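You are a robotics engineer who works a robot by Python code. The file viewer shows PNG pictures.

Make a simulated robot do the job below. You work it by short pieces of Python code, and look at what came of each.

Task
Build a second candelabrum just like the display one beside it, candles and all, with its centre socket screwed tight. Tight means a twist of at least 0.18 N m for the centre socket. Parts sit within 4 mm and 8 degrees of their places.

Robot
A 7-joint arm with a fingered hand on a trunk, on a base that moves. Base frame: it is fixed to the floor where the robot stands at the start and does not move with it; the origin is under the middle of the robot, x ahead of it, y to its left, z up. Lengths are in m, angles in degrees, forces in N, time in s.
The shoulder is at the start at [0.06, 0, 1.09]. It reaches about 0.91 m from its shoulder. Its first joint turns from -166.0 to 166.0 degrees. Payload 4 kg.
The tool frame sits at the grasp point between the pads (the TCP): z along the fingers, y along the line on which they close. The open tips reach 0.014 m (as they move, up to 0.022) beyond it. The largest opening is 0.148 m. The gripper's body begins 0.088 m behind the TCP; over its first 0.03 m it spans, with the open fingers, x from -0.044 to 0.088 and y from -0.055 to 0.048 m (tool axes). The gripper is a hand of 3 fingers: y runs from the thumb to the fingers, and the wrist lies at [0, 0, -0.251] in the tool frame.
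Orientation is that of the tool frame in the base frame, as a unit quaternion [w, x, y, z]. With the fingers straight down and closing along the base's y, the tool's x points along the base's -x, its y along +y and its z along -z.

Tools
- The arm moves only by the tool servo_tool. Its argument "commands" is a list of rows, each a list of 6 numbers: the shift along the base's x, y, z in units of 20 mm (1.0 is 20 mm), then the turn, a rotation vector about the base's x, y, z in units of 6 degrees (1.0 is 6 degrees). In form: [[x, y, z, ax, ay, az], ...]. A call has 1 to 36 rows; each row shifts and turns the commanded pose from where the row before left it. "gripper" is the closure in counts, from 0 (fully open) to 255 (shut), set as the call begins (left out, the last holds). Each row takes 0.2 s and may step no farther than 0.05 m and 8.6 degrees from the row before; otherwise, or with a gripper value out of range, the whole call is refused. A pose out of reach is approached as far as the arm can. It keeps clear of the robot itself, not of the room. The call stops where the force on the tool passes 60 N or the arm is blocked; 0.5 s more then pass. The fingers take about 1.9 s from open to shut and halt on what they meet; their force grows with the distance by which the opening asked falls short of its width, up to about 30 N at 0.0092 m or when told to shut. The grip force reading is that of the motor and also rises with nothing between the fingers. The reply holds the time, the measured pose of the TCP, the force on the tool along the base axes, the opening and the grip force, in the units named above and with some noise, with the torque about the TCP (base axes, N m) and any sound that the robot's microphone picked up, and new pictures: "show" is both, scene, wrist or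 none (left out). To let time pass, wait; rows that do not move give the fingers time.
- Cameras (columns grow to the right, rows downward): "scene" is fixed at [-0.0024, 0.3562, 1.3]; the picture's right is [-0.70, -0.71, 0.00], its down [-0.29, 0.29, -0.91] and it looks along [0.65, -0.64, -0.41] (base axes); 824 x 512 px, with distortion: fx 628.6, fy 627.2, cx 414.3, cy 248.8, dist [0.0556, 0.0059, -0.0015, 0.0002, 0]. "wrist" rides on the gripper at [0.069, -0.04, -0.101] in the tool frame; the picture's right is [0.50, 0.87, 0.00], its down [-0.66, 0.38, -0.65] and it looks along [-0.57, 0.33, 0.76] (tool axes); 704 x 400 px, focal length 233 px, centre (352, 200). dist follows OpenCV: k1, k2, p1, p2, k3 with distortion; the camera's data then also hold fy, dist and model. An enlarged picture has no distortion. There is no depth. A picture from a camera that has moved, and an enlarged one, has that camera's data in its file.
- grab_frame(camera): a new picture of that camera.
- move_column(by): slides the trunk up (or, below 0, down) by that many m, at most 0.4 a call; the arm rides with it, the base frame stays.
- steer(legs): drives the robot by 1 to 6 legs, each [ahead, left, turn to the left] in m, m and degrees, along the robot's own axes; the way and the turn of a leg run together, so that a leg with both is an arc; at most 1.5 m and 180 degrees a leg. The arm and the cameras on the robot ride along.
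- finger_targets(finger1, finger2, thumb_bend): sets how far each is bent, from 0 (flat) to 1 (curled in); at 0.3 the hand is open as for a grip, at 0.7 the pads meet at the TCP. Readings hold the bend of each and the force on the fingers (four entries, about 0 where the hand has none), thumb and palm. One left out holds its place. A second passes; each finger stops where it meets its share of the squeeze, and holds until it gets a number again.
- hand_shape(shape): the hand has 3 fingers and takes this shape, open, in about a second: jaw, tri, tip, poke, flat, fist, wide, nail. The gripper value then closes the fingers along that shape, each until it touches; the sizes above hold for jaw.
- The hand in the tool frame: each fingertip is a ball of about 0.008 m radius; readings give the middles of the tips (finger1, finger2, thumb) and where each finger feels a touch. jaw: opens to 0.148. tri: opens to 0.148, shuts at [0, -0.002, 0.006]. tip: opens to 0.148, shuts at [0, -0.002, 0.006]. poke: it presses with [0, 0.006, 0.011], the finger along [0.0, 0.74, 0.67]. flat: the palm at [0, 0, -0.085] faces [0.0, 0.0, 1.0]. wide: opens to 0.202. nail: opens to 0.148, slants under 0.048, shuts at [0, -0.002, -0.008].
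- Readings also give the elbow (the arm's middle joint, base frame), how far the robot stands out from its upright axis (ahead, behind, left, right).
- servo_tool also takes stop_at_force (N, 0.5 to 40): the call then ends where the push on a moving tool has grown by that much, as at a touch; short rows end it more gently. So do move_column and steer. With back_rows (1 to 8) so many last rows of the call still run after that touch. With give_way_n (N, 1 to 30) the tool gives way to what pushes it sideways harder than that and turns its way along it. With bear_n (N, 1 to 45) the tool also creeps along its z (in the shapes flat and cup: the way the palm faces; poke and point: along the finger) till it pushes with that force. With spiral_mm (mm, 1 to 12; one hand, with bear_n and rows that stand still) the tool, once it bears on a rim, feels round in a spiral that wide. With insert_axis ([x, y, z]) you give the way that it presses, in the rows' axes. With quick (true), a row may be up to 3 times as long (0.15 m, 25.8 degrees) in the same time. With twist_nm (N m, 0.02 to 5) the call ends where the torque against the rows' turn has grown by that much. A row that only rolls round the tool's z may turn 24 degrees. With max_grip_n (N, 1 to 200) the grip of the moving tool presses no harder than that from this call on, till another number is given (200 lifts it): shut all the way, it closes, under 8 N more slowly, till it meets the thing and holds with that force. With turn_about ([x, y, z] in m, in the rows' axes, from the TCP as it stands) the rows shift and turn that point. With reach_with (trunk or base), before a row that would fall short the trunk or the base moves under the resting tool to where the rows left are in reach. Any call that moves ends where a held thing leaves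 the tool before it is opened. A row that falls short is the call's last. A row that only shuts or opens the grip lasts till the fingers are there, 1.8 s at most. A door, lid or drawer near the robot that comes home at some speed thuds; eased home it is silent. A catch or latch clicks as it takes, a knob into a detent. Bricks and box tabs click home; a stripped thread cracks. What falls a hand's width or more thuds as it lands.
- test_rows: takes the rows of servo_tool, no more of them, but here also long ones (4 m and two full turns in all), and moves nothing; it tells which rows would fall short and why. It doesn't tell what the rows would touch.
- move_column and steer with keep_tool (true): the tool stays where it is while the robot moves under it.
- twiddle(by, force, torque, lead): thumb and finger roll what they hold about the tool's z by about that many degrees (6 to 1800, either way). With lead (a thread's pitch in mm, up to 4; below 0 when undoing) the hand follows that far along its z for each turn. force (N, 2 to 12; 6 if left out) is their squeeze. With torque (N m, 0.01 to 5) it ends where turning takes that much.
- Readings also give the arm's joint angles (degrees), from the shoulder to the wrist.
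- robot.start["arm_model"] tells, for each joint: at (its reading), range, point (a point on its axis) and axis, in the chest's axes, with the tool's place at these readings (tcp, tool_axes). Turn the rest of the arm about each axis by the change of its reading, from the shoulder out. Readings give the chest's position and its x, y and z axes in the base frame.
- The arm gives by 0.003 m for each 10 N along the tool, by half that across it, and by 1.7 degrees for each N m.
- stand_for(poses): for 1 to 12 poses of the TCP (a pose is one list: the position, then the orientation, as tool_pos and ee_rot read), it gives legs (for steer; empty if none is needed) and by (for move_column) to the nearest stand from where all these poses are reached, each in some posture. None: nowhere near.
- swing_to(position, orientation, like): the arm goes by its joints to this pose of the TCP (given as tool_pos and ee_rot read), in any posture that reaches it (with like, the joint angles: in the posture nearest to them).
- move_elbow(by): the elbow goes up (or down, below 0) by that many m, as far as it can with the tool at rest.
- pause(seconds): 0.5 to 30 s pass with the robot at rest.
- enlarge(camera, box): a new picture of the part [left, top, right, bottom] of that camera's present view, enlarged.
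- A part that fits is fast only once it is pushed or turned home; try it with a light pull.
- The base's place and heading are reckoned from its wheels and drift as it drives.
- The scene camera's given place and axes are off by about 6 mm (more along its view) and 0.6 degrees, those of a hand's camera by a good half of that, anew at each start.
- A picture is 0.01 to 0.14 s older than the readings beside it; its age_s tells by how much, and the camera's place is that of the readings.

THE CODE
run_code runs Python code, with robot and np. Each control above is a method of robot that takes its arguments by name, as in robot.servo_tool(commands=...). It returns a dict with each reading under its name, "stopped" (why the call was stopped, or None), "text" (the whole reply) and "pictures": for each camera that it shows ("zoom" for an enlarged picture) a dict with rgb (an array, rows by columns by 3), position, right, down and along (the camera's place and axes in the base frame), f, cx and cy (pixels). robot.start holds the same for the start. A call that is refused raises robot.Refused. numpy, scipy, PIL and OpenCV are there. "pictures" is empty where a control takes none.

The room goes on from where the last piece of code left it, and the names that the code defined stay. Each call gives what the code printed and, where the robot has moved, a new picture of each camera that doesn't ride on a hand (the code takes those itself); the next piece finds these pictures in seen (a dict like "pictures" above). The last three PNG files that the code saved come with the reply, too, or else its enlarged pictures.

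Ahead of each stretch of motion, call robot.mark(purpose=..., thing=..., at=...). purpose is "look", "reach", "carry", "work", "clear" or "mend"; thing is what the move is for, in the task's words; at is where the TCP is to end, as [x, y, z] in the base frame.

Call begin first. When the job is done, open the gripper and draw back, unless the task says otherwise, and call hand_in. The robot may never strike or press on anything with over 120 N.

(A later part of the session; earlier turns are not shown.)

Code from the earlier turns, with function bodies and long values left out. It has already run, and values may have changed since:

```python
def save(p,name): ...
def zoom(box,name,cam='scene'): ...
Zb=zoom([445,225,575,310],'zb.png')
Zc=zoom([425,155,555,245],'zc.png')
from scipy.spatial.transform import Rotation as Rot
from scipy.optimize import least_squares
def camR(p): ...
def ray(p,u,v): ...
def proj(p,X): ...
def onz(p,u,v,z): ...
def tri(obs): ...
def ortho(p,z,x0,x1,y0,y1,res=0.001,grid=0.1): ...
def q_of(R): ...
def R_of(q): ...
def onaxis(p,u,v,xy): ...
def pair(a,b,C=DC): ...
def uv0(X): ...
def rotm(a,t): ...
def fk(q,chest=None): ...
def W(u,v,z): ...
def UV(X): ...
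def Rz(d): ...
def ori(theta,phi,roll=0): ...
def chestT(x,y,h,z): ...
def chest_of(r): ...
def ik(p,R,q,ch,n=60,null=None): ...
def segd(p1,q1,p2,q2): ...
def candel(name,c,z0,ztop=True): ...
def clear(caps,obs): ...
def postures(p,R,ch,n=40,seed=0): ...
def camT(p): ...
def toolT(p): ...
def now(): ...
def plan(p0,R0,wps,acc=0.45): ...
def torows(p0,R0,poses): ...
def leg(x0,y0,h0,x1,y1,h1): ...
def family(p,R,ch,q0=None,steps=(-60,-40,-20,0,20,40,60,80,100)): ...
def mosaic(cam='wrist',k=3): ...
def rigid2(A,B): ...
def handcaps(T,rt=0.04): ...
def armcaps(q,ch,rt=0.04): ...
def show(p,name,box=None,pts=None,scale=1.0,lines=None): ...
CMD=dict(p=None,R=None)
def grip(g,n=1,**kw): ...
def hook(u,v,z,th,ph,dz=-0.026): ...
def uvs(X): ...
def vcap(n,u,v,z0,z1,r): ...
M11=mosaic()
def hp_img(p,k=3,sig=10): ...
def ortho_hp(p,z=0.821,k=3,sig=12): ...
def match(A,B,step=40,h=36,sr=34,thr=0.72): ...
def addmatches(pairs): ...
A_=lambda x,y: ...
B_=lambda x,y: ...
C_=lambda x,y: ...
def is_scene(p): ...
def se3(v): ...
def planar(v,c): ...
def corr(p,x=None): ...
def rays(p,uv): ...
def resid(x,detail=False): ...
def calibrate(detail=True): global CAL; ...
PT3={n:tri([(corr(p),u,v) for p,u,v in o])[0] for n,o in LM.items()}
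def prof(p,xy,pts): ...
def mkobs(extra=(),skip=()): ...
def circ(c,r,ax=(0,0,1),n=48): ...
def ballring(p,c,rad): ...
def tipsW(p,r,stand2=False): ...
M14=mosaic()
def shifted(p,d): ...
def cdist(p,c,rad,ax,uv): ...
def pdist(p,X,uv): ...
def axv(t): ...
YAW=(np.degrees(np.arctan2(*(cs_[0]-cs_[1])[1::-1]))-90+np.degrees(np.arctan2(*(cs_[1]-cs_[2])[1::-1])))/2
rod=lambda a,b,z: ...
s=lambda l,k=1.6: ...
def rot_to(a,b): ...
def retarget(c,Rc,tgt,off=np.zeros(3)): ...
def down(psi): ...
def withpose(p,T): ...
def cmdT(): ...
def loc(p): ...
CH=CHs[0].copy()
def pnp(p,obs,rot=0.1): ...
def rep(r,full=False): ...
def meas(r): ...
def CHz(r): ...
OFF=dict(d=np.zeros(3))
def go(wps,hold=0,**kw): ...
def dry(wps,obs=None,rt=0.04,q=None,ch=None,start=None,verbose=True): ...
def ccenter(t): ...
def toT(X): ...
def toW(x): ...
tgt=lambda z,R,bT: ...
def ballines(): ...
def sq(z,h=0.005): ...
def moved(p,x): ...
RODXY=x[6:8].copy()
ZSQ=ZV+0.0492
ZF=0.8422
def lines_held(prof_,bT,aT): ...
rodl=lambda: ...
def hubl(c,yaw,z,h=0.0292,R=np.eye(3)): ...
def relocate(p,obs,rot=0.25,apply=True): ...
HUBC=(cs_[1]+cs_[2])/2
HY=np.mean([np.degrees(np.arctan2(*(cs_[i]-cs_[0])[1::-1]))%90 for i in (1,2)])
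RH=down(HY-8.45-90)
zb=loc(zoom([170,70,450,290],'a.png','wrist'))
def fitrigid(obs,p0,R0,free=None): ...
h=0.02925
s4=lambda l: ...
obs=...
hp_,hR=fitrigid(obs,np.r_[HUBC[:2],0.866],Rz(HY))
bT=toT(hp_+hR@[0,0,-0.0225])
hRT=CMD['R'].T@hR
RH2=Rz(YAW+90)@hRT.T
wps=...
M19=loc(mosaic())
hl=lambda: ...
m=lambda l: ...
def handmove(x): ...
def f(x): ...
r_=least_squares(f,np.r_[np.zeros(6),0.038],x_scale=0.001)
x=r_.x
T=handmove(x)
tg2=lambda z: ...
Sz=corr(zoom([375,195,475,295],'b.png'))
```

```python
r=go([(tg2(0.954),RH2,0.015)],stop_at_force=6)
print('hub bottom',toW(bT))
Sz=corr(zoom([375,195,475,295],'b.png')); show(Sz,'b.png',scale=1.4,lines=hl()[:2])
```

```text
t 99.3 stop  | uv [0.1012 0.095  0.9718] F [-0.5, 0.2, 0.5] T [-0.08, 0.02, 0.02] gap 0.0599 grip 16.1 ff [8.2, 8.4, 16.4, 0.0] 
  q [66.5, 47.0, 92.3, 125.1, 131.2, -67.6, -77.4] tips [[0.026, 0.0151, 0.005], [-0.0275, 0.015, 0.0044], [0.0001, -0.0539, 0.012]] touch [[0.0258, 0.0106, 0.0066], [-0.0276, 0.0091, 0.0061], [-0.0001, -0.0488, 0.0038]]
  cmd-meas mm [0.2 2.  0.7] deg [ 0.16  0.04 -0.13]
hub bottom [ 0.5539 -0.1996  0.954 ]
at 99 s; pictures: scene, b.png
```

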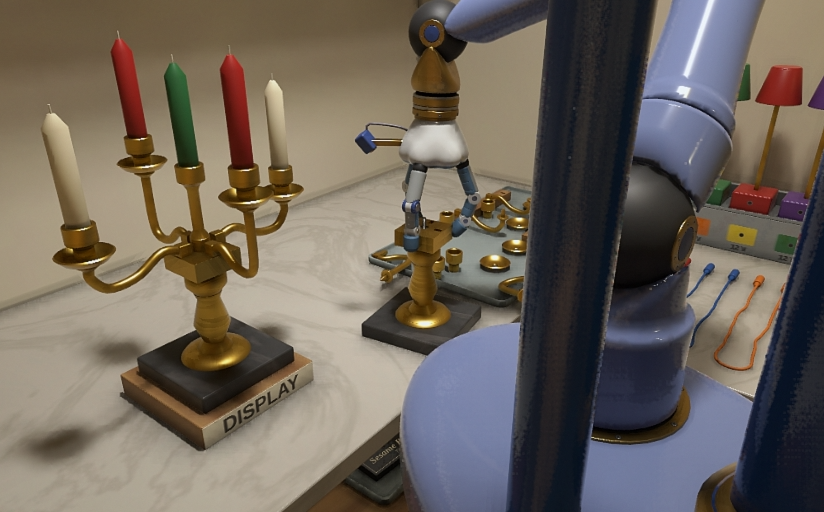

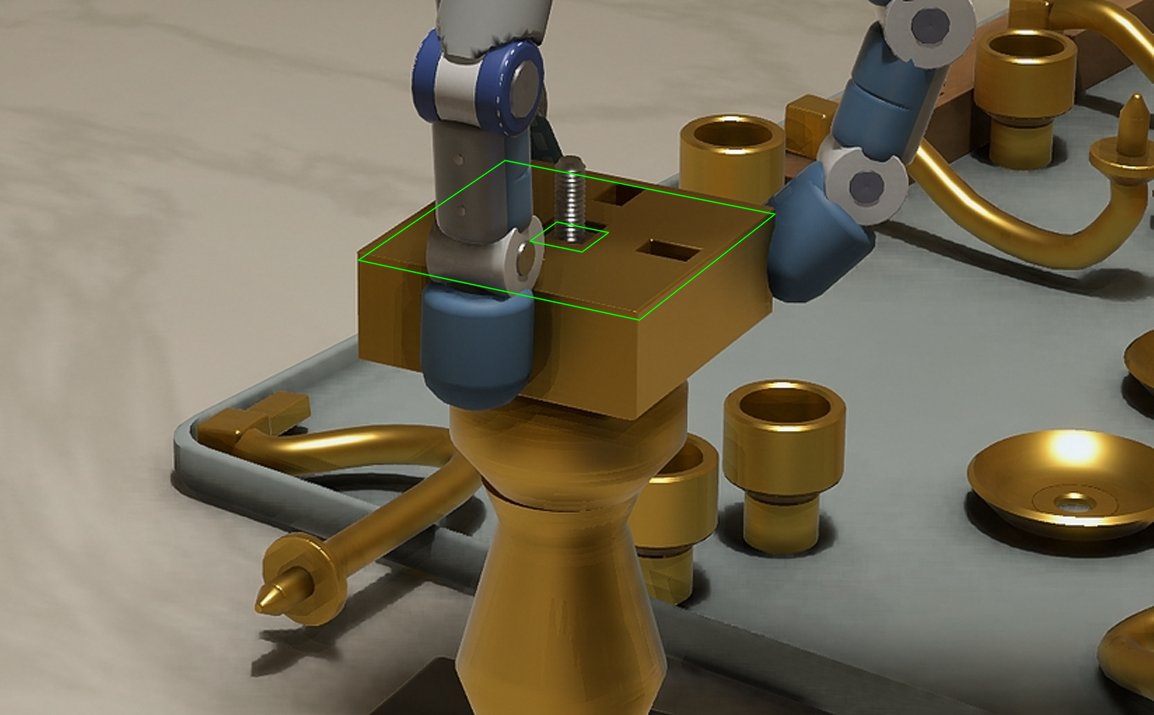

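```python
p,R=CMD['p'],CMD['R']; CS=PT3['cs'].copy(); RC=down(9)
robot.mark(purpose='clear',thing='square hub',at=[float(v) for v in p+[0,0,0.06]])
r=rep(robot.hand_shape(shape='tip'))
wps=[(p+[0,0,0.055],R,0.15,0.025),(W(0.07,-0.13,1.03),RC,0.22,0.04),(np.r_[CS[:2],0.958],RC,0.2)]
dry(wps,rt=0.05,obs=mkobs(skip=('rod','cs')))
robot.mark(purpose='reach',thing='centre socket',at=[float(v) for v in np.r_[CS[:2],0.918]])
r=go(wps,hold=1,gripper=160)
M20=loc(mosaic())
print('cs profile',prof(Zc,CS[:2],[(667,308),(766,314),(666,362),(763,366),(680,310),(756,314),(687,395),(728,398)]),prof(Zb,CS[:2],[(553,215),(625,218),(556,177),(628,180),(574,148),(615,150)]))
CSPROF=[(0.0115,0),(0.0115,0.016),(0.0065,0.026),(0.0065,0.072),(0.0145,0.080),(0.0145,0.0985),(0.0112,0.0985)]
show(M20,'a.png',box=[600,50,1500,800],scale=1.3,lines=[circ(np.r_[CS[:2],0.8237+z],r_) for r_,z in CSPROF])
Zh1=corr(zoom([385,205,465,275],'b.png'))
```

```text
t 100.2 stop  | uv [0.1018 0.0939 0.9702] F [0.4, -0.8, 0.0] T [0.0, 0.0, 0.02] gap 0.1409 grip 0.1 ff [0.0, 0.0, 0.0, 0.1] 
  q [66.5, 46.9, 92.2, 125.6, 130.8, -67.0, -77.0] tips [[0.071, 0.04, 0.0071], [-0.0703, 0.0406, 0.0078], [0.0008, -0.0799, 0.0068]] touch None
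rows 11 ikerr 0.0000 clear 0.0359 ('f1', 'red1') q_end [  74.   63.   81.   92.  117.  -81. -114.] elbow [-0.238 -0.069  1.24 ] margin [87. 55. 47. 23. 28. 30. 58.] maxstep 6.0
 test: every row is in reach
t 103.2 stop  | uv [ 0.064  -0.1847  0.9548] F [-0.2, -0.2, 0.3] T [-0.01, 0.01, 0.03] gap 0.0544 grip 0.1 ff [0.0, 0.0, 0.1, 0.0] 
  q [73.9, 62.8, 81.0, 91.9, 117.1, -81.2, -114.1] tips [[0.031, 0.0177, 0.0063], [-0.0312, 0.0185, 0.0058], [-0.0004, -0.0356, 0.0063]] touch None
  cmd-meas mm [0.1 2.1 3. ] deg [-0.04  0.01  0.1 ]
cs profile [(0.0144, np.float64(0.9223)), (0.0147, np.float64(0.9229)), (0.0132, np.float64(0.905)), (0.0154, np.float64(0.9063)), (0.0105, np.float64(0.922)), (0.0118, np.float64(0.9226)), (0.0061, np.float64(0.8949)), (0.0061, np.float64(0.895))] [(0.0091, np.float64(0.8257)), (0.0116, np.float64(0.827)), (0.0092, np.float64(0.838)), (0.0114, np.float64(0.8392)), (0.0049, np.float64(0.8477)), (0.0068, np.float64(0.8483))]
at 103 s; pictures: scene, a.png, b.png
```

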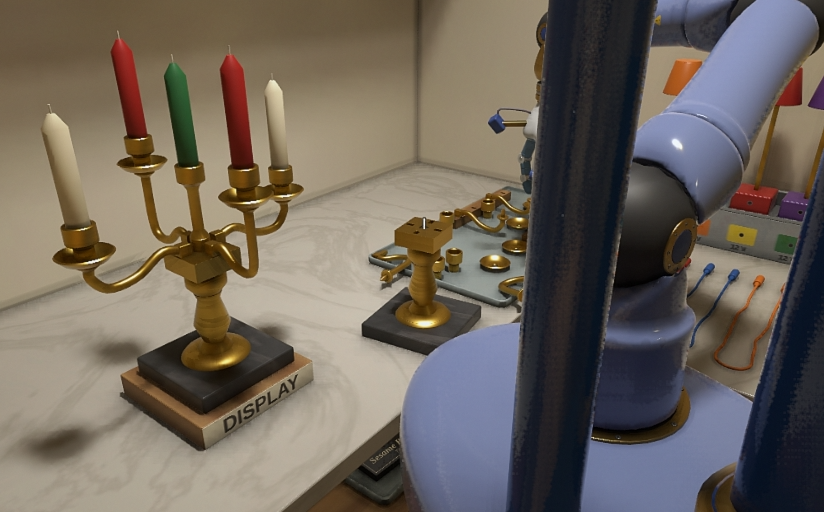

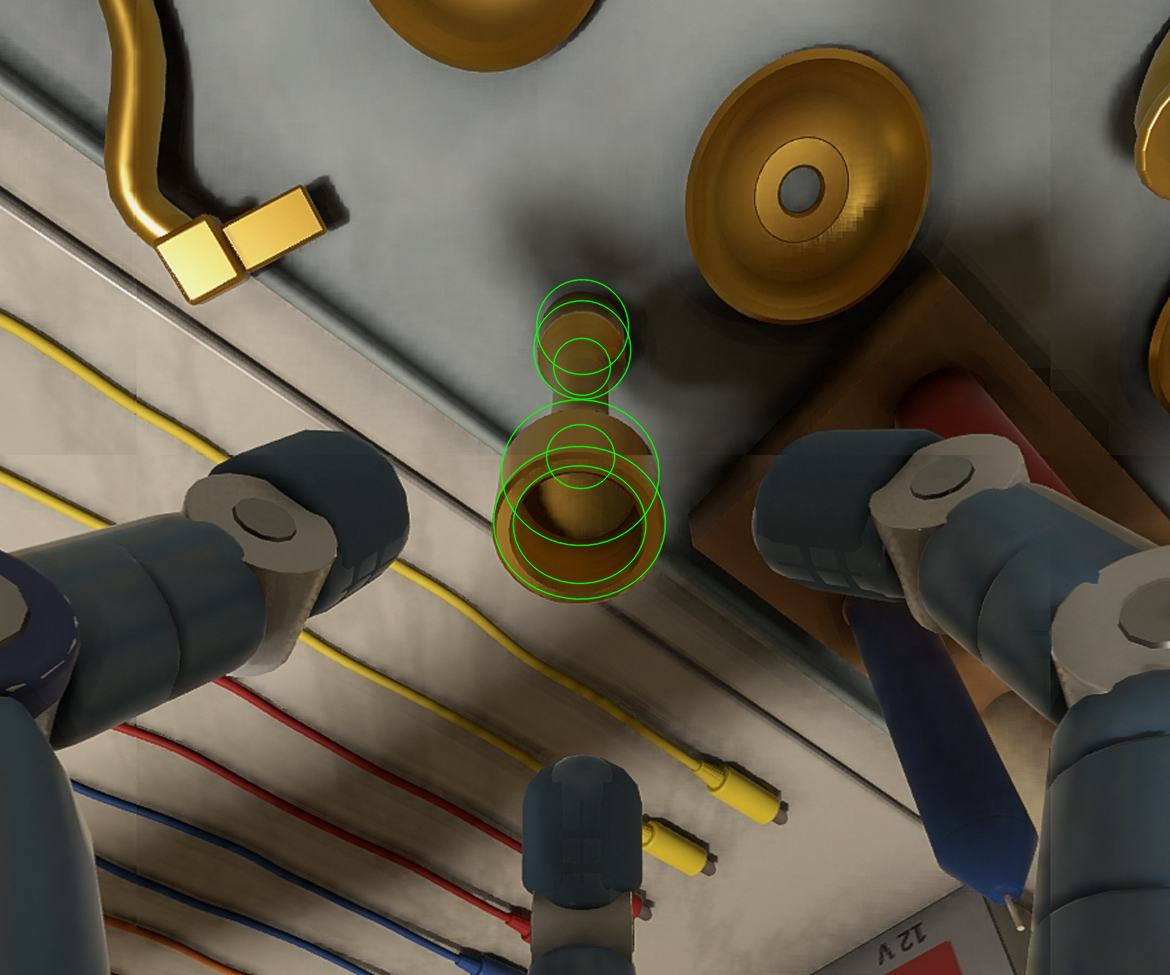

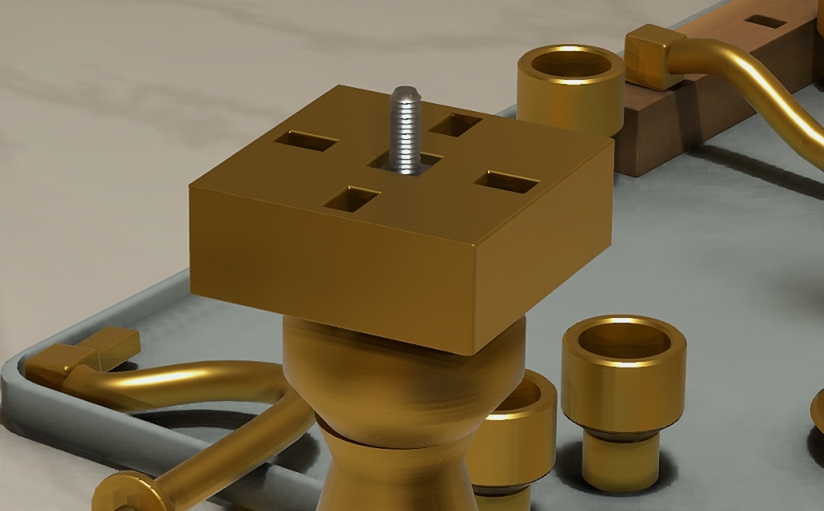

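```python
obs=[(Zh1,(h,h,0),(190,186)),(Zh1,(h,-h,0),(338,85)),(Zh1,(-h,-h,0),(613,139)),(Zh1,(-h,h,0),(475,244)),(Zh1,(h,h,-0.0225),(191,292)),(Zh1,(-h,h,-0.0225),(472,355)),(Zh1,(-h,-h,-0.0225),(611,243))]
hp_,hR=fitrigid(obs,np.r_[RODXY,0.978],Rz(YAW)); print(hp_,np.degrees(Rot.from_matrix(hR).as_euler('xyz')))
print('hub top on axis',onaxis(Zh1,406,161,RODXY),'stud top',onaxis(Zh1,405,90,RODXY))
col=Zh1['rgb'][100:170,402:410].astype(float).mean((1,2)); col-=col.mean(); F=np.abs(np.fft.rfft(col*np.hanning(len(col)),2048)); k=F[100:].argmax()+100
print('pitch',(2048/k)*(onaxis(Zh1,405,100,RODXY)[0][2]-onaxis(Zh1,405,170,RODXY)[0][2])/70)
m=lambda l:np.array(l,float)/1.3+[600,50]
M20r=relocate(M20,[(PT3['cs'],m((580,528))),(PT3['pan2'],m((801,189))),(PT3['blue2'],m((1022,929)))],rot=0.1)
GC=np.r_[CS[:2],0.919]-RC@[0,-0.001,0]
r=go([(GC+[0,0,0.02],RC,0.1,0.008),(GC,RC,0.08)])
r=grip(255,max_grip_n=10)
zb=loc(zoom([270,110,430,250],'a.png','wrist')); CSPROF=[(0.0103,0),(0.0103,0.0148),(0.006,0.0245),(0.006,0.072),(0.0144,0.082),(0.0144,0.0985),(0.0112,0.0985)]
show(zb,'a.png',scale=1.4,lines=[circ(np.r_[CS[:2],0.8237+z],r_) for r_,z in CSPROF[4:]]); print(ccenter(r['fingertips']))
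```

```text
fit worst mm 0.63
[ 0.5599 -0.2055  0.975 ] [ 0.0552  0.3313 17.5282]
hub top on axis (array([ 0.5537, -0.1998,  0.9781]), -9.763252635415327e-05) stud top (array([ 0.554 , -0.1995,  0.9922]), 0.00027036553400352223)
pitch 0.0010017890164235683
relocate: tcp shift mm [-0.9 -0.8 -2.6] rot [0.04 0.01 0.02] worst mm 0.16
t 104.7 stop  | uv [ 0.0665 -0.1858  0.9173] F [-0.8, -1.5, 1.0] T [0.0, 0.01, -0.01] gap 0.0544 grip 0.0 ff [0.0, 0.0, 0.0, 0.0] 
  q [73.1, 65.4, 78.0, 93.5, 114.3, -77.6, -112.8] tips [[0.031, 0.0177, 0.0063], [-0.0312, 0.0185, 0.0058], [-0.0004, -0.0356, 0.0063]] touch None
  cmd-meas mm [-1.8  0.5  1. ] deg [-0.09  0.01  0.01]
t 106.6 stop  | uv [ 0.0666 -0.1856  0.9173] F [-0.15, 0.03, 0.14] T [0.01, 0.01, -0.02] gap 0.0235 grip 9.6 ff [9.6, 9.0, 9.3, 0.0] 
  q [73.1, 65.5, 77.9, 93.5, 114.3, -77.6, -112.8] tips [[0.0166, 0.01, 0.0064], [-0.0192, 0.0114, 0.0059], [-0.0003, -0.0183, 0.0059]] touch [[0.012, 0.0084, 0.0057], [-0.0145, 0.0088, 0.0058], [0.0001, -0.0119, 0.0061]]
(array([-0.0017,  0.0017]), np.float64(0.020049011280503033))
at 107 s; pictures: scene, a.png
```

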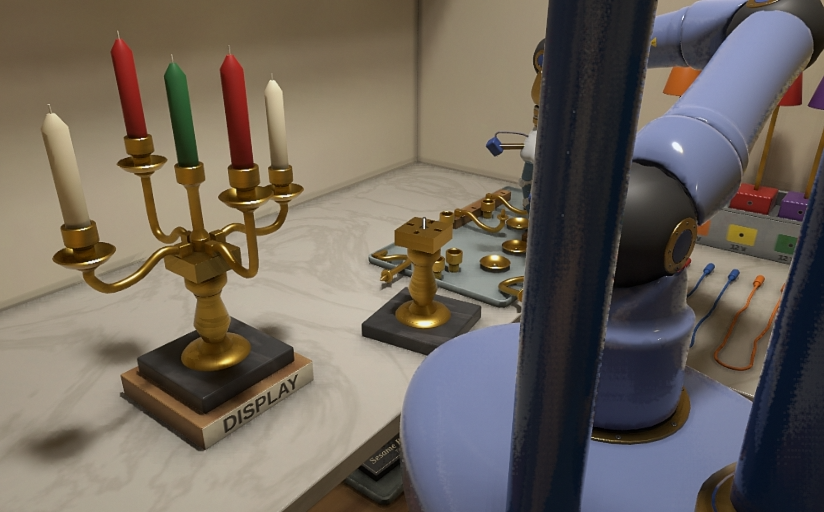

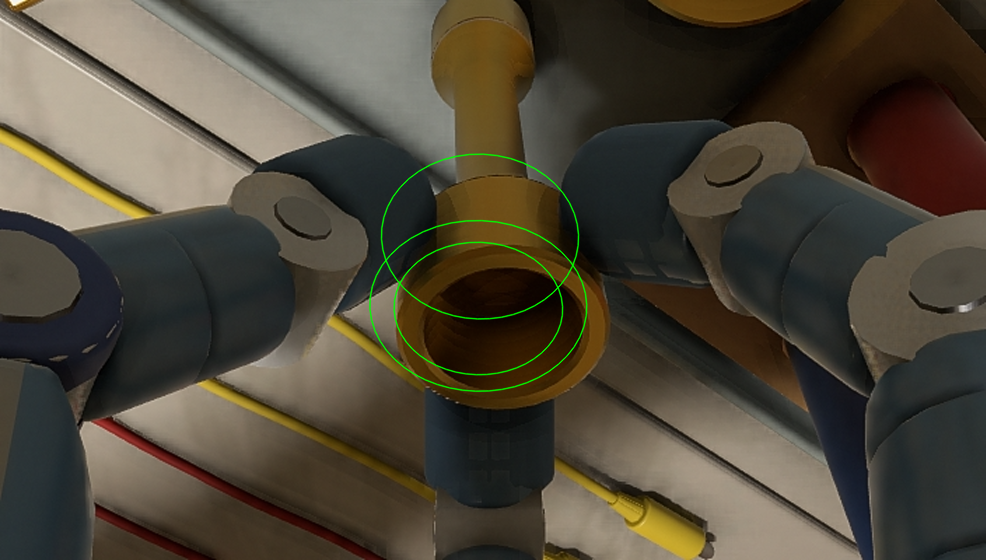

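```python
ZH=0.9781; HYAW=17.55
bT=toT(np.r_[CS[:2],0.8237]); aT=toT(onz(zb,503/1.4,326/1.4,0.9222))-bT; aT/=np.linalg.norm(aT); print(bT,aT)
RC2=rot_to(RC@aT,[0,0,1])@RC
wps=[(GC+[0,0,0.06],RC,0.15,0.04),(W(0.09,0.03,1.13),RC2,0.2,0.04),(tgt(1.016,RC2,bT),RC2,0.18,0.01),(tgt(0.999,RC2,bT),RC2,0.08)]
dry(wps,rt=0.02,obs=mkobs(skip=('rod','cs')))
robot.mark(purpose='carry',thing='centre socket',at=[float(x) for x in tgt(0.99,RC2,bT)])
r=go(wps,hold=2)
Wz=loc(zoom([280,70,420,240],'a.png','wrist')); Sz=corr(zoom([375,130,475,250],'b.png'))
hubw=lambda:hubl(np.r_[RODXY,ZH],HYAW,ZH)
show(Wz,'a.png',scale=1.8,lines=lines_held([CSPROF[i] for i in (0,1,5,6)],bT,aT)+hubw()); show(Sz,'b.png',scale=1.6,lines=lines_held(CSPROF,bT,aT)+hubw()[:1])
```

```text
[-0.     -0.001   0.0953] [-0.004   0.0406 -0.9992]
rows 14 ikerr 0.0000 clear 0.0418 ('f1p', 'red1') q_end [ 75.  35. 111. 116. 144. -80. -80.] elbow [-0.216  0.047  1.373] margin [85. 54. 35. 31. 19. 27. 58.] maxstep 4.0
 test: every row is in reach
t 110.2 stop  | uv [0.0995 0.1185 1.0914] F [0.08, 0.06, -1.24] T [-0.03, -0.01, 0.02] gap 0.0235 grip 9.1 ff [9.6, 8.7, 8.7, 0.0] 
  q [74.0, 36.2, 110.5, 116.6, 143.6, -80.3, -79.9] tips [[0.0166, 0.01, 0.0064], [-0.0192, 0.0114, 0.0059], [-0.0003, -0.0183, 0.0059]] touch [[0.0121, 0.0082, 0.0068], [-0.0141, 0.0094, 0.0062], [0.0003, -0.0113, 0.0064]]
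  cmd-meas mm [-0.7 -0.3  2.5] deg [ 0.15 -0.16  0.09]
at 110 s; pictures: scene, a.png, b.png
```

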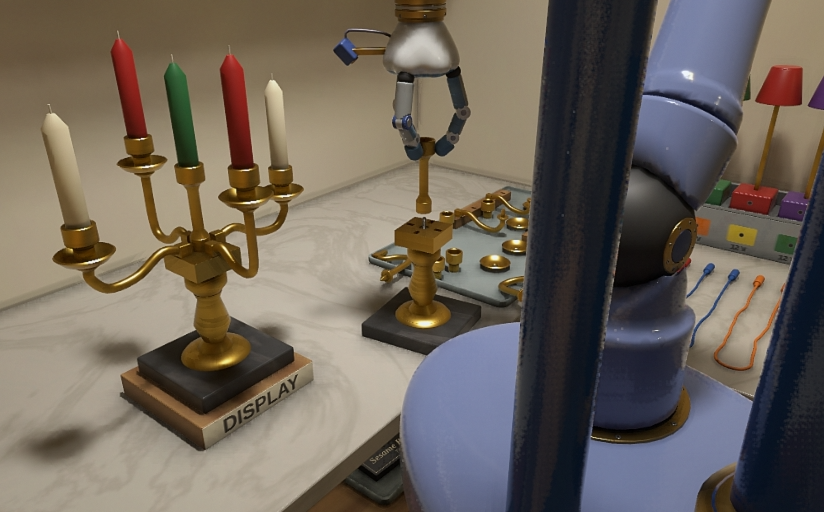

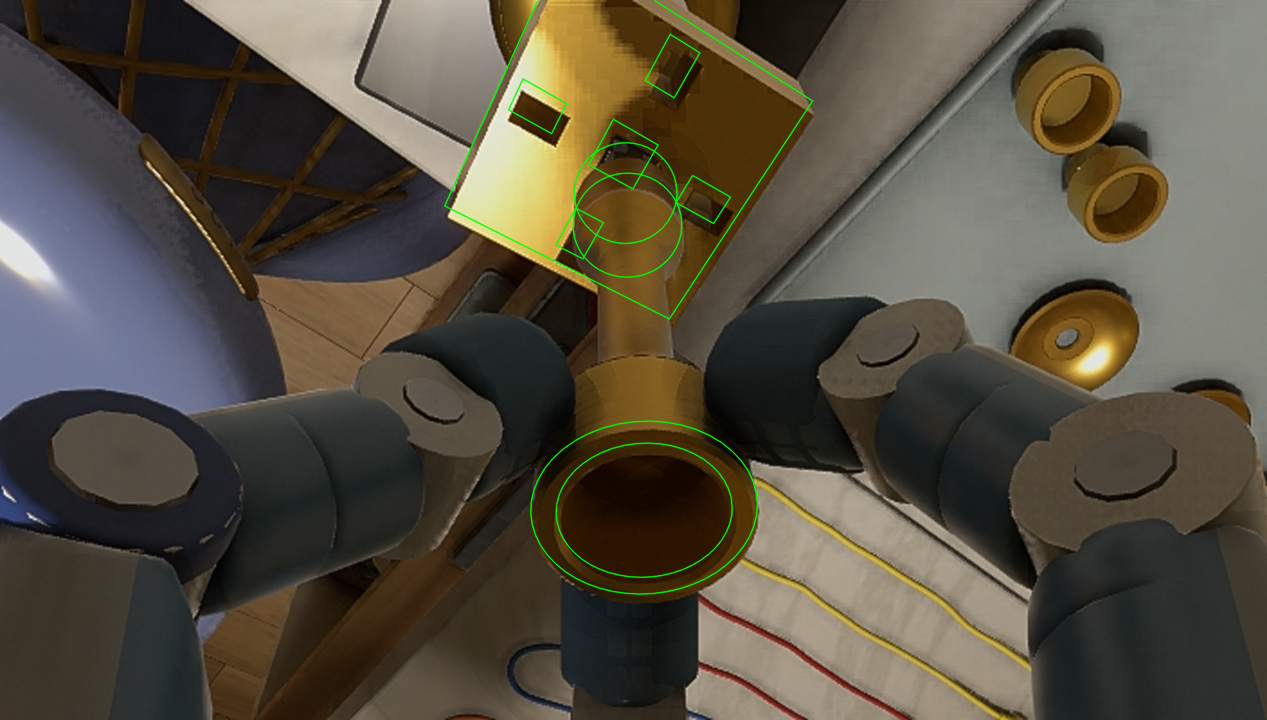

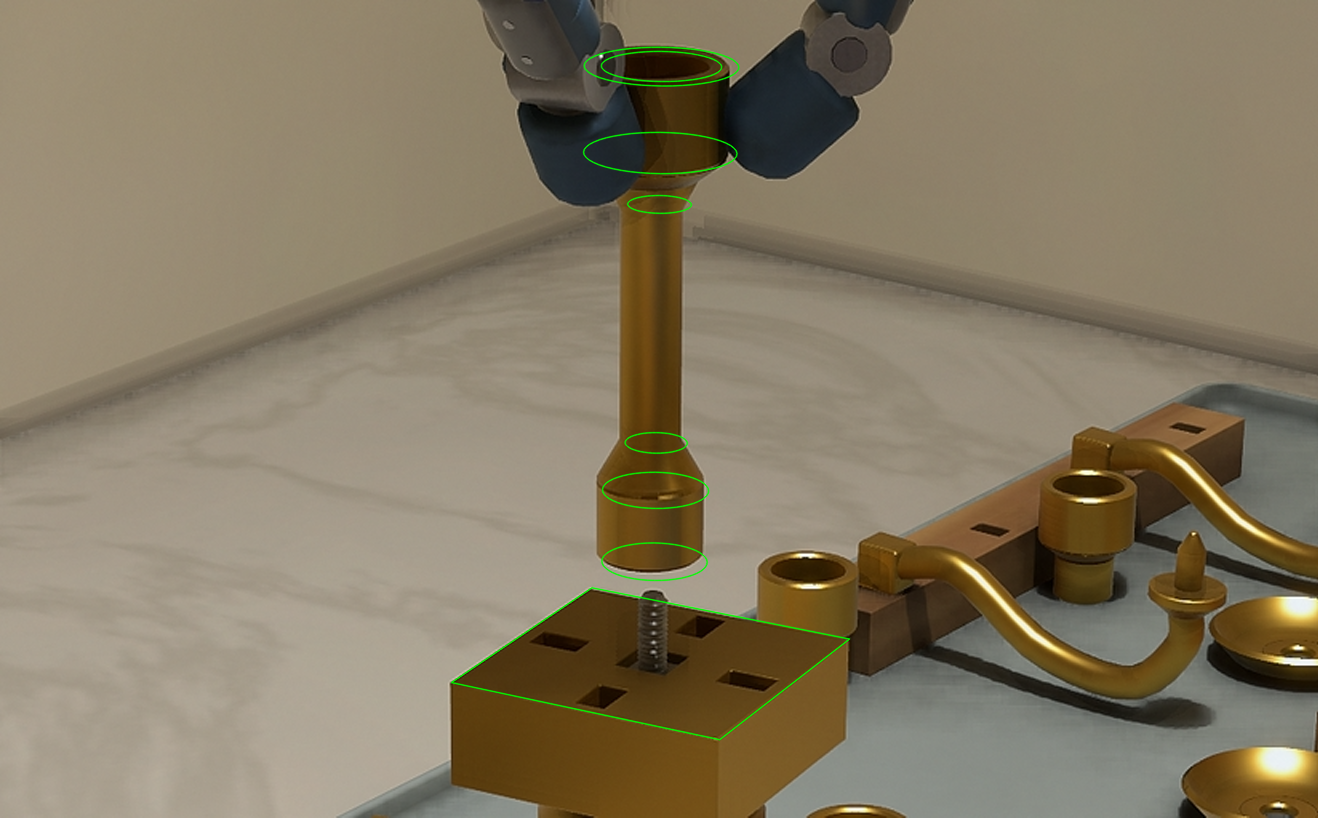

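```python
def fitround(Wp,ws,Sp,ss,wcirc,scirc,wpts,c0,a0=(0,0),apply=True,rot=0.08):
    "wcirc/scirc: (radius,height,[pixels]); wpts: (world point,pixel,weight). Solves the hand error and the held part's foot and axis"
    def f(x):
        w=withpose(Wp,handmove(x)); c=x[6:9]; ax=axv(x[9:11]); o=[]
        for r_,z,l in wcirc: o.append(cdist(w,c+ax*z,r_,ax,np.array(l,float)/ws))
        for r_,z,l in scirc: o.append(cdist(Sp,c+ax*z,r_,ax,np.array(l,float)/ss))
        for X,uv,k in wpts: o.append(pdist(w,X,np.array(uv,float)/ws)*k)
        o+=[x[:3]*0.08,x[3:6]*rot]
        return np.concatenate(o)*1000
    r=least_squares(f,np.r_[np.zeros(6),c0,a0],x_scale=0.001); x=r.x
    print('hand err mm',(x[:3]*1000).round(1),np.degrees(x[3:6]).round(2),'foot',x[6:9],'tilt deg',np.degrees(x[9:11]).round(2),'\n res',r.fun[:-6].round(1))
    if apply:
        T=handmove(x); CMD['p']=T[:3,3].copy(); CMD['R']=T[:3,:3].copy(); OFF['d']=OFF['d']+x[:3]
    return x[6:9].copy(),axv(x[9:11])
HP=lambda a,b,z=0:np.r_[RODXY,ZH+z]+Rz(HYAW)@[a,b,0]
print(proj(Wz,[HP(-h,h),HP(h,-h),HP(0,0.0207),HP(0,-0.0207),HP(0.0207,0)])*1.8)
c,ax=fitround(Wz,1.8,Sz,1.6,[(0.0103,0,[(627,157)]),(0.0103,0.0148,[(574,238),(683,238),(628,187)]),(0.0144,0.0985,[(531,518),(759,520),(645,430),(643,603)])],
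  [(0.0103,0,[(597,553),(703,553),(650,571)]),(0.0103,0.0148,[(597,483),(704,483)]),(0.0144,0.0975,[(729,68),(660,50)]),(0.006,0.07,[(621,215),(682,215)])],
  [(HP(-h,h),(449,216),1),(HP(h,-h),(812,113),1),(HP(0,0.0207),(539,118),1),(HP(0,-0.0207),(708,213),0.7),(PT3['sA'],(1075,107),0.3),(PT3['pan1'],(1067,338),0.3)],toW(bT))
print((c[:2]-RODXY)*1000,onaxis(Sz,653/1.6,596/1.6,RODXY))
```

```text
[[444.4223 206.033 ]
 [812.9548 100.7754]
 [536.7259 106.2576]
 [704.0535 200.3147]
 [672.8131  65.7879]]
hand err mm [1.4 2.4 0.3] [-0.01 -0.09  0.12] foot [ 0.5542 -0.1991  1.0002] tilt deg [0.28 0.69] 
 res [-0.4  0.2 -0.  -0.4  0.   0.2  0.  -0.1  0.4 -0.  -0.8  0.3 -0.   0.  -0.6  0.4  0.4 -0.2  0.3  0.2  0.3  0.2  0.3 -0.4 -0.2  0.2  0.1 -0.  -0.4]
[0.3568 0.5837] (array([ 0.5539, -0.1996,  0.9918]), 0.0002033163141273443)
at 110 s; pictures: none, as the robot has not moved
```

```python
bT=toT(c); aT=CMD['R'].T@ax; RC2=rot_to(ax,[0,0,1])@CMD['R']
tg2=lambda z:tgt(z,RC2,bT)+[0.0001,0.0001,0]
r=go([(tg2(0.996),RC2,0.02,0.001),(tg2(0.977),RC2,0.01)],stop_at_force=3)
print('foot',toW(bT))
Sz=corr(zoom([375,140,475,260],'b.png')); show(Sz,'b.png',scale=1.6,lines=lines_held(CSPROF,bT,aT)+hubw()[:1])
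```

```text
t 112.9 stop stopped in row 11: the force on the tool changed by as much as was asked; the commanded po | uv [0.0985 0.1161 1.0727] F [-0.7, 1.4, -3.5] T [0.05, -0.01, 0.0] gap 0.023 grip 9.7 ff [8.7, 9.0, 9.1, 0.1] 
  q [73.8, 37.2, 108.9, 119.2, 142.1, -77.5, -79.1] tips [[0.0166, 0.01, 0.0064], [-0.0184, 0.0101, 0.0055], [0.0004, -0.0186, 0.0057]] touch [[0.0127, 0.0064, 0.006], [-0.0141, 0.009, 0.0053], [0.0002, -0.0128, 0.0054]]
  stopped at [0.0992 0.1187 1.0755] short of the end by mm [ 0.  0. -4.]
foot [ 0.5539 -0.1996  0.981 ]
at 113 s; pictures: scene, b.png
```

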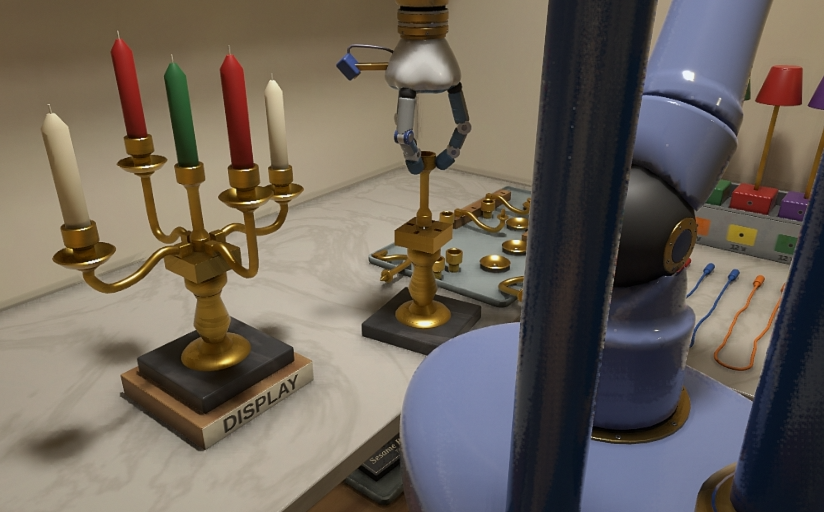

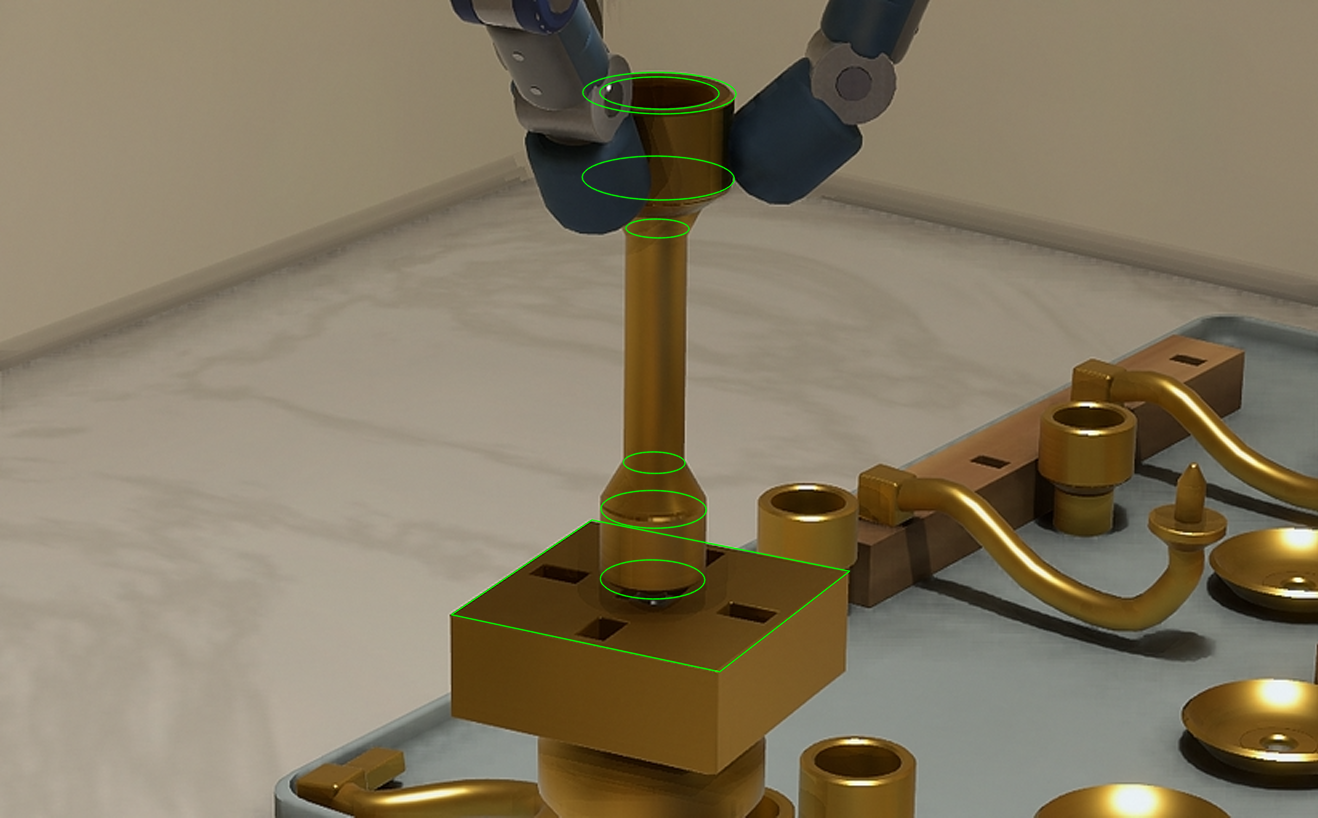

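```python
robot.mark(purpose='work',thing='centre socket',at=[float(x) for x in CMD['p']+[0,0,-0.004]])
r=robot.twiddle(by=1800,force=7,torque=0.08,lead=1.0); rep(r,True)
Sz=corr(zoom([375,140,475,260],'b.png')); show(Sz,'b.png',scale=1.6,lines=hubw()[:1])
```

```text
t 174.1 stop  | uv [0.0973 0.1142 1.0718] F [-0.06, 0.34, -0.33] T [0.02, 0.0, 0.01] gap 0.0324 grip 0.0 ff [0.0, 0.0, 0.0, 0.0] 
  q [91.9, 14.1, 109.2, 119.2, 163.9, -65.9, 147.3] tips [[0.0212, 0.0131, 0.0066], [-0.0211, 0.0119, 0.0058], [0.0009, -0.0241, 0.0059]] touch None
  extra {'fingers rolled': 1150.0, 'strokes': 7}
time_s: 174.1
tool_pos: [0.5516, -0.2013, 1.072]
ee_rot: [0.009, 0.447, 0.894, -0.009]
force: [0.0, -0.1, -0.6]
mean force: [-0.06, 0.34, -0.33]
wrist_torque: [0.02, 0.0, 0.01]
finger_gap: 0.0324
grip_force: 0.0
shape: tip
bend: [0.61, 0.61, 0.62]
finger forces: [0.0, 0.0, 0.0, 0.0, 0.0, 0.0]
fingertips: [[0.0212, 0.0131, 0.0066], [-0.0211, 0.0119, 0.0058], [0.0009, -0.0241, 0.0059]]
joint angles: [91.9, 14.1, 109.2, 119.2, 163.9, -65.9, 147.3]
elbow: [0.2386, -0.2049, 1.4208]
trunk travel left (down, up): [-0.526, 0.064]
robot x, y, heading: [0.1815, -0.1044, -20.5]
stands out: [0.448, 0.338, 0.32, 0.298]
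chest position: [0.1777, -0.1068, 1.0898]
chest axes: [[0.9381, -0.3463, 0.0], [0.3463, 0.9381, -0.0001], [0.0, 0.0, 1.0]]
fingers rolled: 1150.0
strokes: 7
at 174 s; pictures: scene, b.png
```

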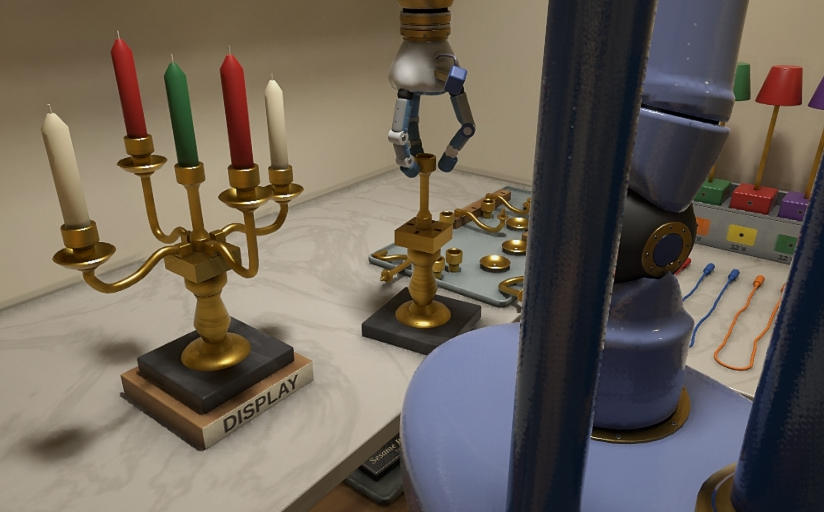

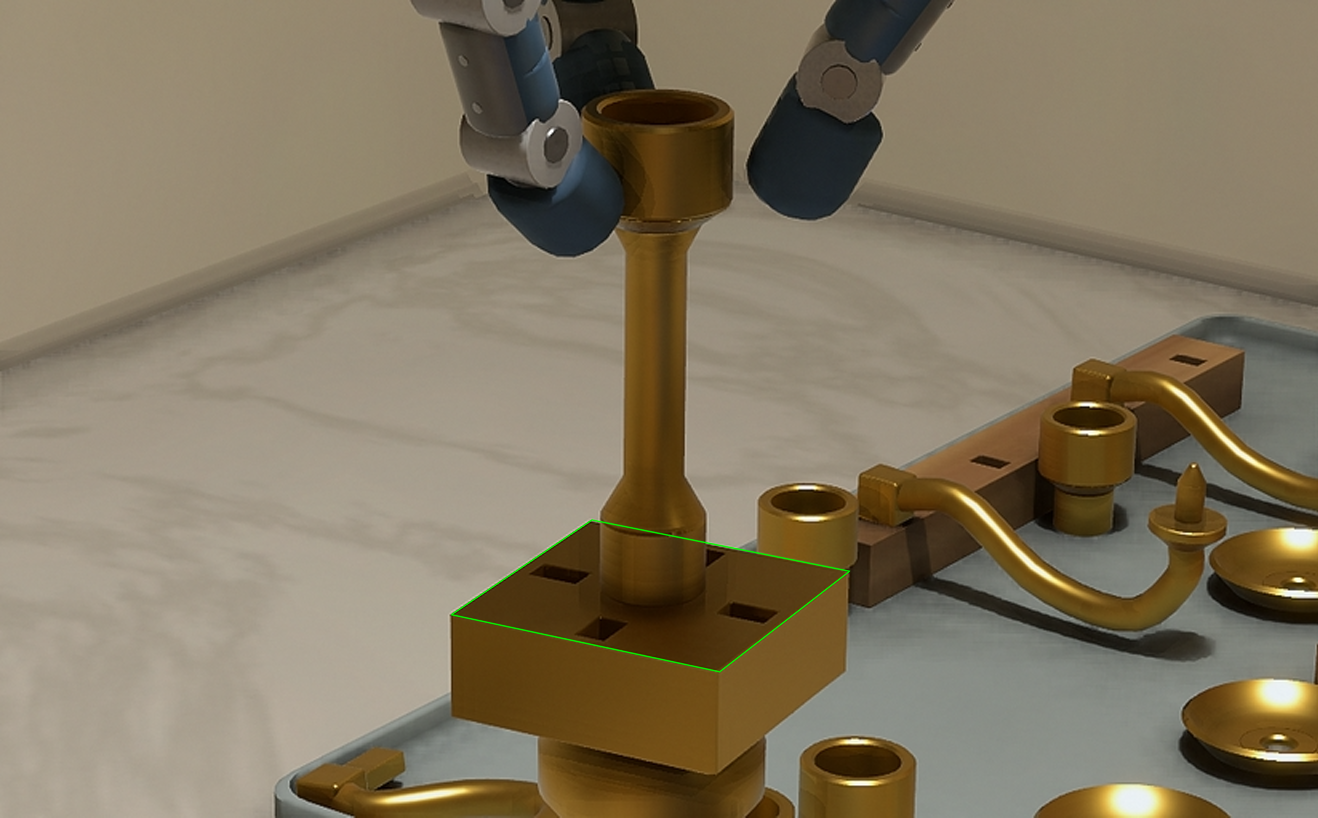

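```python
print('cup top',onaxis(Sz,657/1.6,108/1.6,RODXY),'foot',prof(Sz,RODXY,[(601/1.6,586/1.6),(705/1.6,586/1.6)]))
r=robot.twiddle(by=900,force=10,torque=0.25,lead=1.0); rep(r,True)
Sz=corr(zoom([375,140,475,260],'b.png')); show(Sz,'b.png',scale=1.6,lines=hubw()[:1])
```

```text
cup top (array([ 0.5542, -0.1993,  1.0765]), 0.0005552796306509946) foot [(0.0103, np.float64(0.9794)), (0.0102, np.float64(0.9797))]
t 229.2 stop the twist at the wrist rose to the torque asked for | uv [0.099  0.113  1.0689] F [-1.07, 0.05, 0.3] T [0.01, 0.01, -0.02] gap 0.0347 grip 0.0 ff [0.2, 0.0, 0.0, 0.0] 
  q [81.2, 23.8, 105.4, 119.2, 153.7, -69.5, 112.5] tips [[0.0202, 0.012, 0.0064], [-0.0202, 0.0121, 0.0062], [0.0009, -0.0241, 0.0059]] touch None
  extra {'fingers rolled': 491.0, 'strokes': 6}
time_s: 229.2
tool_pos: [0.5531, -0.2017, 1.0686]
ee_rot: [0.003, 0.065, 0.998, -0.014]
force: [0.1, 0.1, 0.2]
mean force: [-1.07, 0.05, 0.3]
wrist_torque: [0.01, 0.01, -0.02]
finger_gap: 0.0347
grip_force: 0.0
shape: tip
bend: [0.61, 0.61, 0.61]
finger forces: [0.2, 0.0, 0.1, 0.0, 0.0, 0.0]
fingertips: [[0.0202, 0.012, 0.0064], [-0.0202, 0.0121, 0.0062], [0.0009, -0.0241, 0.0059]]
joint angles: [81.2, 23.8, 105.4, 119.2, 153.7, -69.5, 112.5]
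elbow: [0.242, -0.256, 1.4038]
trunk travel left (down, up): [-0.526, 0.064]
robot x, y, heading: [0.1815, -0.1044, -20.5]
stands out: [0.439, 0.338, 0.32, 0.298]
chest position: [0.1777, -0.1068, 1.0898]
chest axes: [[0.9381, -0.3463, 0.0], [0.3463, 0.9381, 0.0], [0.0, 0.0, 1.0]]
fingers rolled: 491.0
strokes: 6
stopped: the twist at the wrist rose to the torque asked for
at 229 s; pictures: scene, b.png
```

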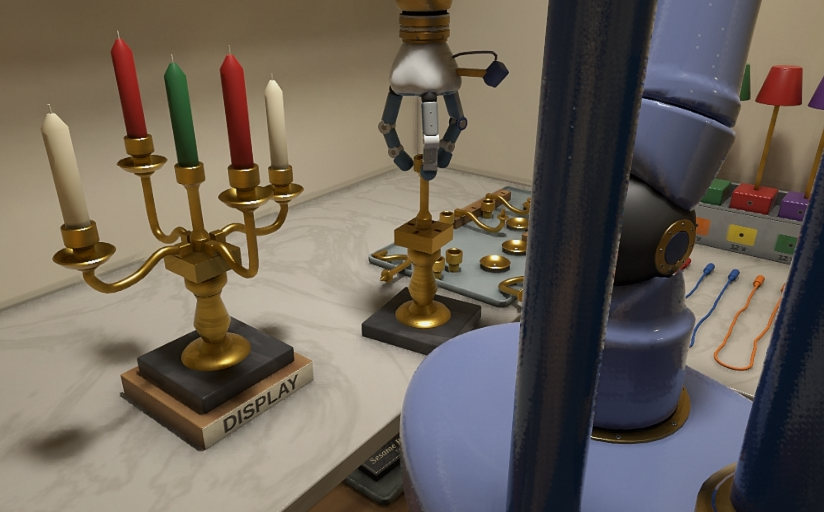

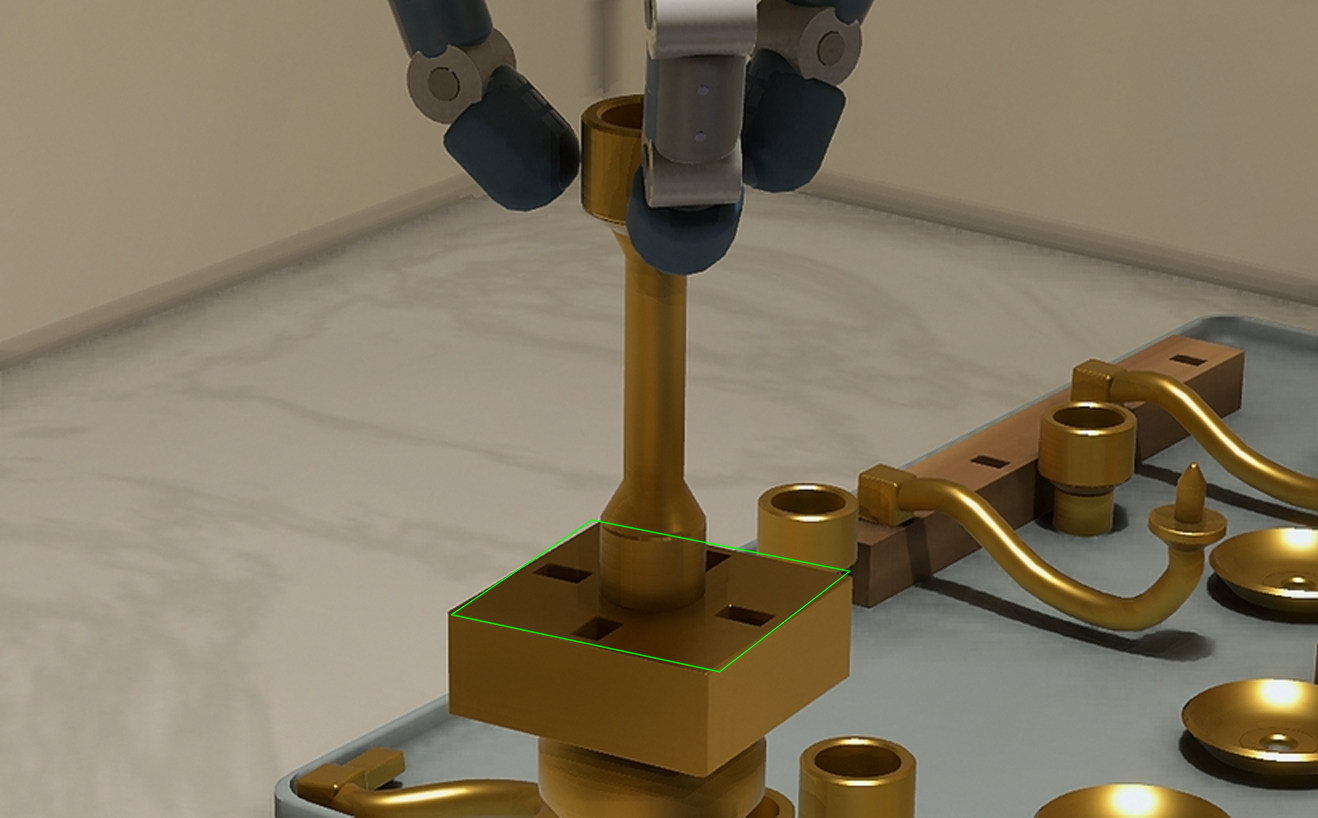

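```python
CMD['R']=(Rot.from_matrix([now()[1],R_of(r['ee_rot']),fk(r['joint angles'],CH)[0][:3,:3]]).mean()).as_matrix(); CMD['p']=meas(r)+OFF['d']; print(CMD['p'],OFF)
r=grip(255,max_grip_n=28)
rows=[[0,0,0,0,0,-0.8/6]]*14
r=robot.servo_tool(commands=rows,twist_nm=0.25); rep(r)
Rn=now()[1]; print('turned',np.degrees(Rot.from_matrix(Rn@CMD['R'].T).as_rotvec()))
r=rep(robot.pause(seconds=0.5))
```

```text
[ 0.5541 -0.1993  1.0705] {'d': array([0.0004, 0.0027, 0.0018])}
t 230.4 stop  | uv [0.0986 0.113  1.0685] F [-0.41, 0.12, -0.07] T [0.04, 0.03, 0.03] gap 0.0258 grip 19.9 ff [15.0, 14.7, 14.2, 0.0] 
  q [81.2, 23.9, 105.4, 119.3, 153.6, -69.4, 112.5] tips [[0.018, 0.0095, 0.0051], [-0.0168, 0.0105, 0.0053], [0.0006, -0.0177, 0.0052]] touch [[0.0125, 0.0072, 0.0049], [-0.0132, 0.007, 0.0058], [0.0, -0.0133, 0.0052]]
t 234.2 stop stopped in row 10: the torque grew by the amount asked; the commanded pose is now the meas | uv [0.0975 0.1113 1.0686] F [-1.8, -2.8, 0.2] T [0.03, 0.05, 0.24] gap 0.0254 grip 27.5 ff [29.7, 26.1, 22.0, 0.0] 
  q [76.3, 31.2, 105.6, 119.0, 147.2, -73.6, 125.8] tips [[0.018, 0.0095, 0.0051], [-0.0183, 0.0042, 0.004], [-0.0003, -0.0165, 0.0039]] touch [[0.0139, 0.008, 0.0045], [-0.0139, 0.0029, 0.004], [-0.0001, -0.0119, 0.0042]]
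turned [ 0.2745  0.3178 -6.4618]
t 235.4 stop  | uv [0.096  0.1109 1.0681] F [-0.75, -2.68, 0.11] T [0.04, 0.02, 0.14] gap 0.0254 grip 27.9 ff [30.7, 27.7, 19.8, 0.0] 
  q [76.4, 31.2, 105.5, 119.0, 147.3, -73.6, 125.9] tips [[0.018, 0.0095, 0.0051], [-0.0185, 0.0056, 0.0048], [-0.0003, -0.0165, 0.0039]] touch [[0.0141, 0.0082, 0.0044], [-0.0137, 0.0041, 0.0039], [-0.0004, -0.0107, 0.0038]]
at 235 s; pictures: scene
```

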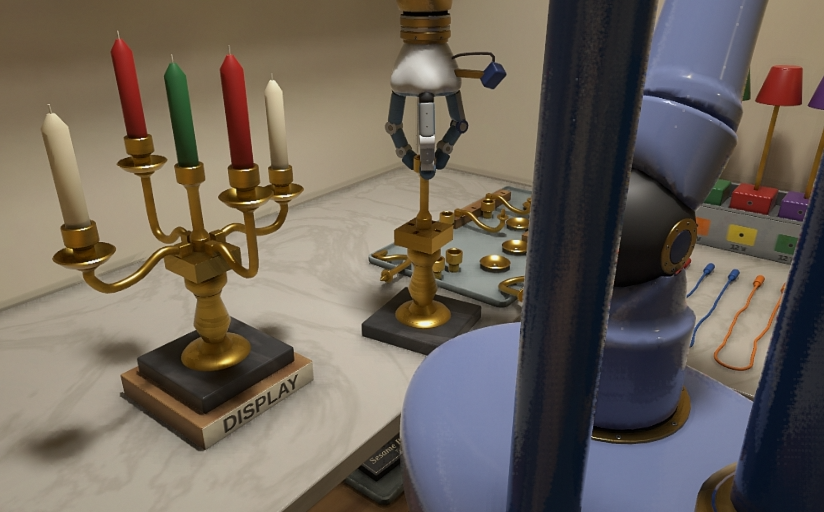

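```python
CMD['R']=(Rot.from_matrix([now()[1],R_of(r['ee_rot']),fk(r['joint angles'],CH)[0][:3,:3]]).mean()).as_matrix(); CMD['p']=meas(r)+OFF['d']
ZA=corr(zoom([366,240,426,295],'a.png')); show(ZA,'a.png',scale=1.3)
show(M11,'b.png',box=[0,360,330,760],scale=3)
show(M14,'c.png',box=[1070,590,1310,790],scale=4.5)
```

```text
at 235 s; pictures: a.png, b.png, c.png
```

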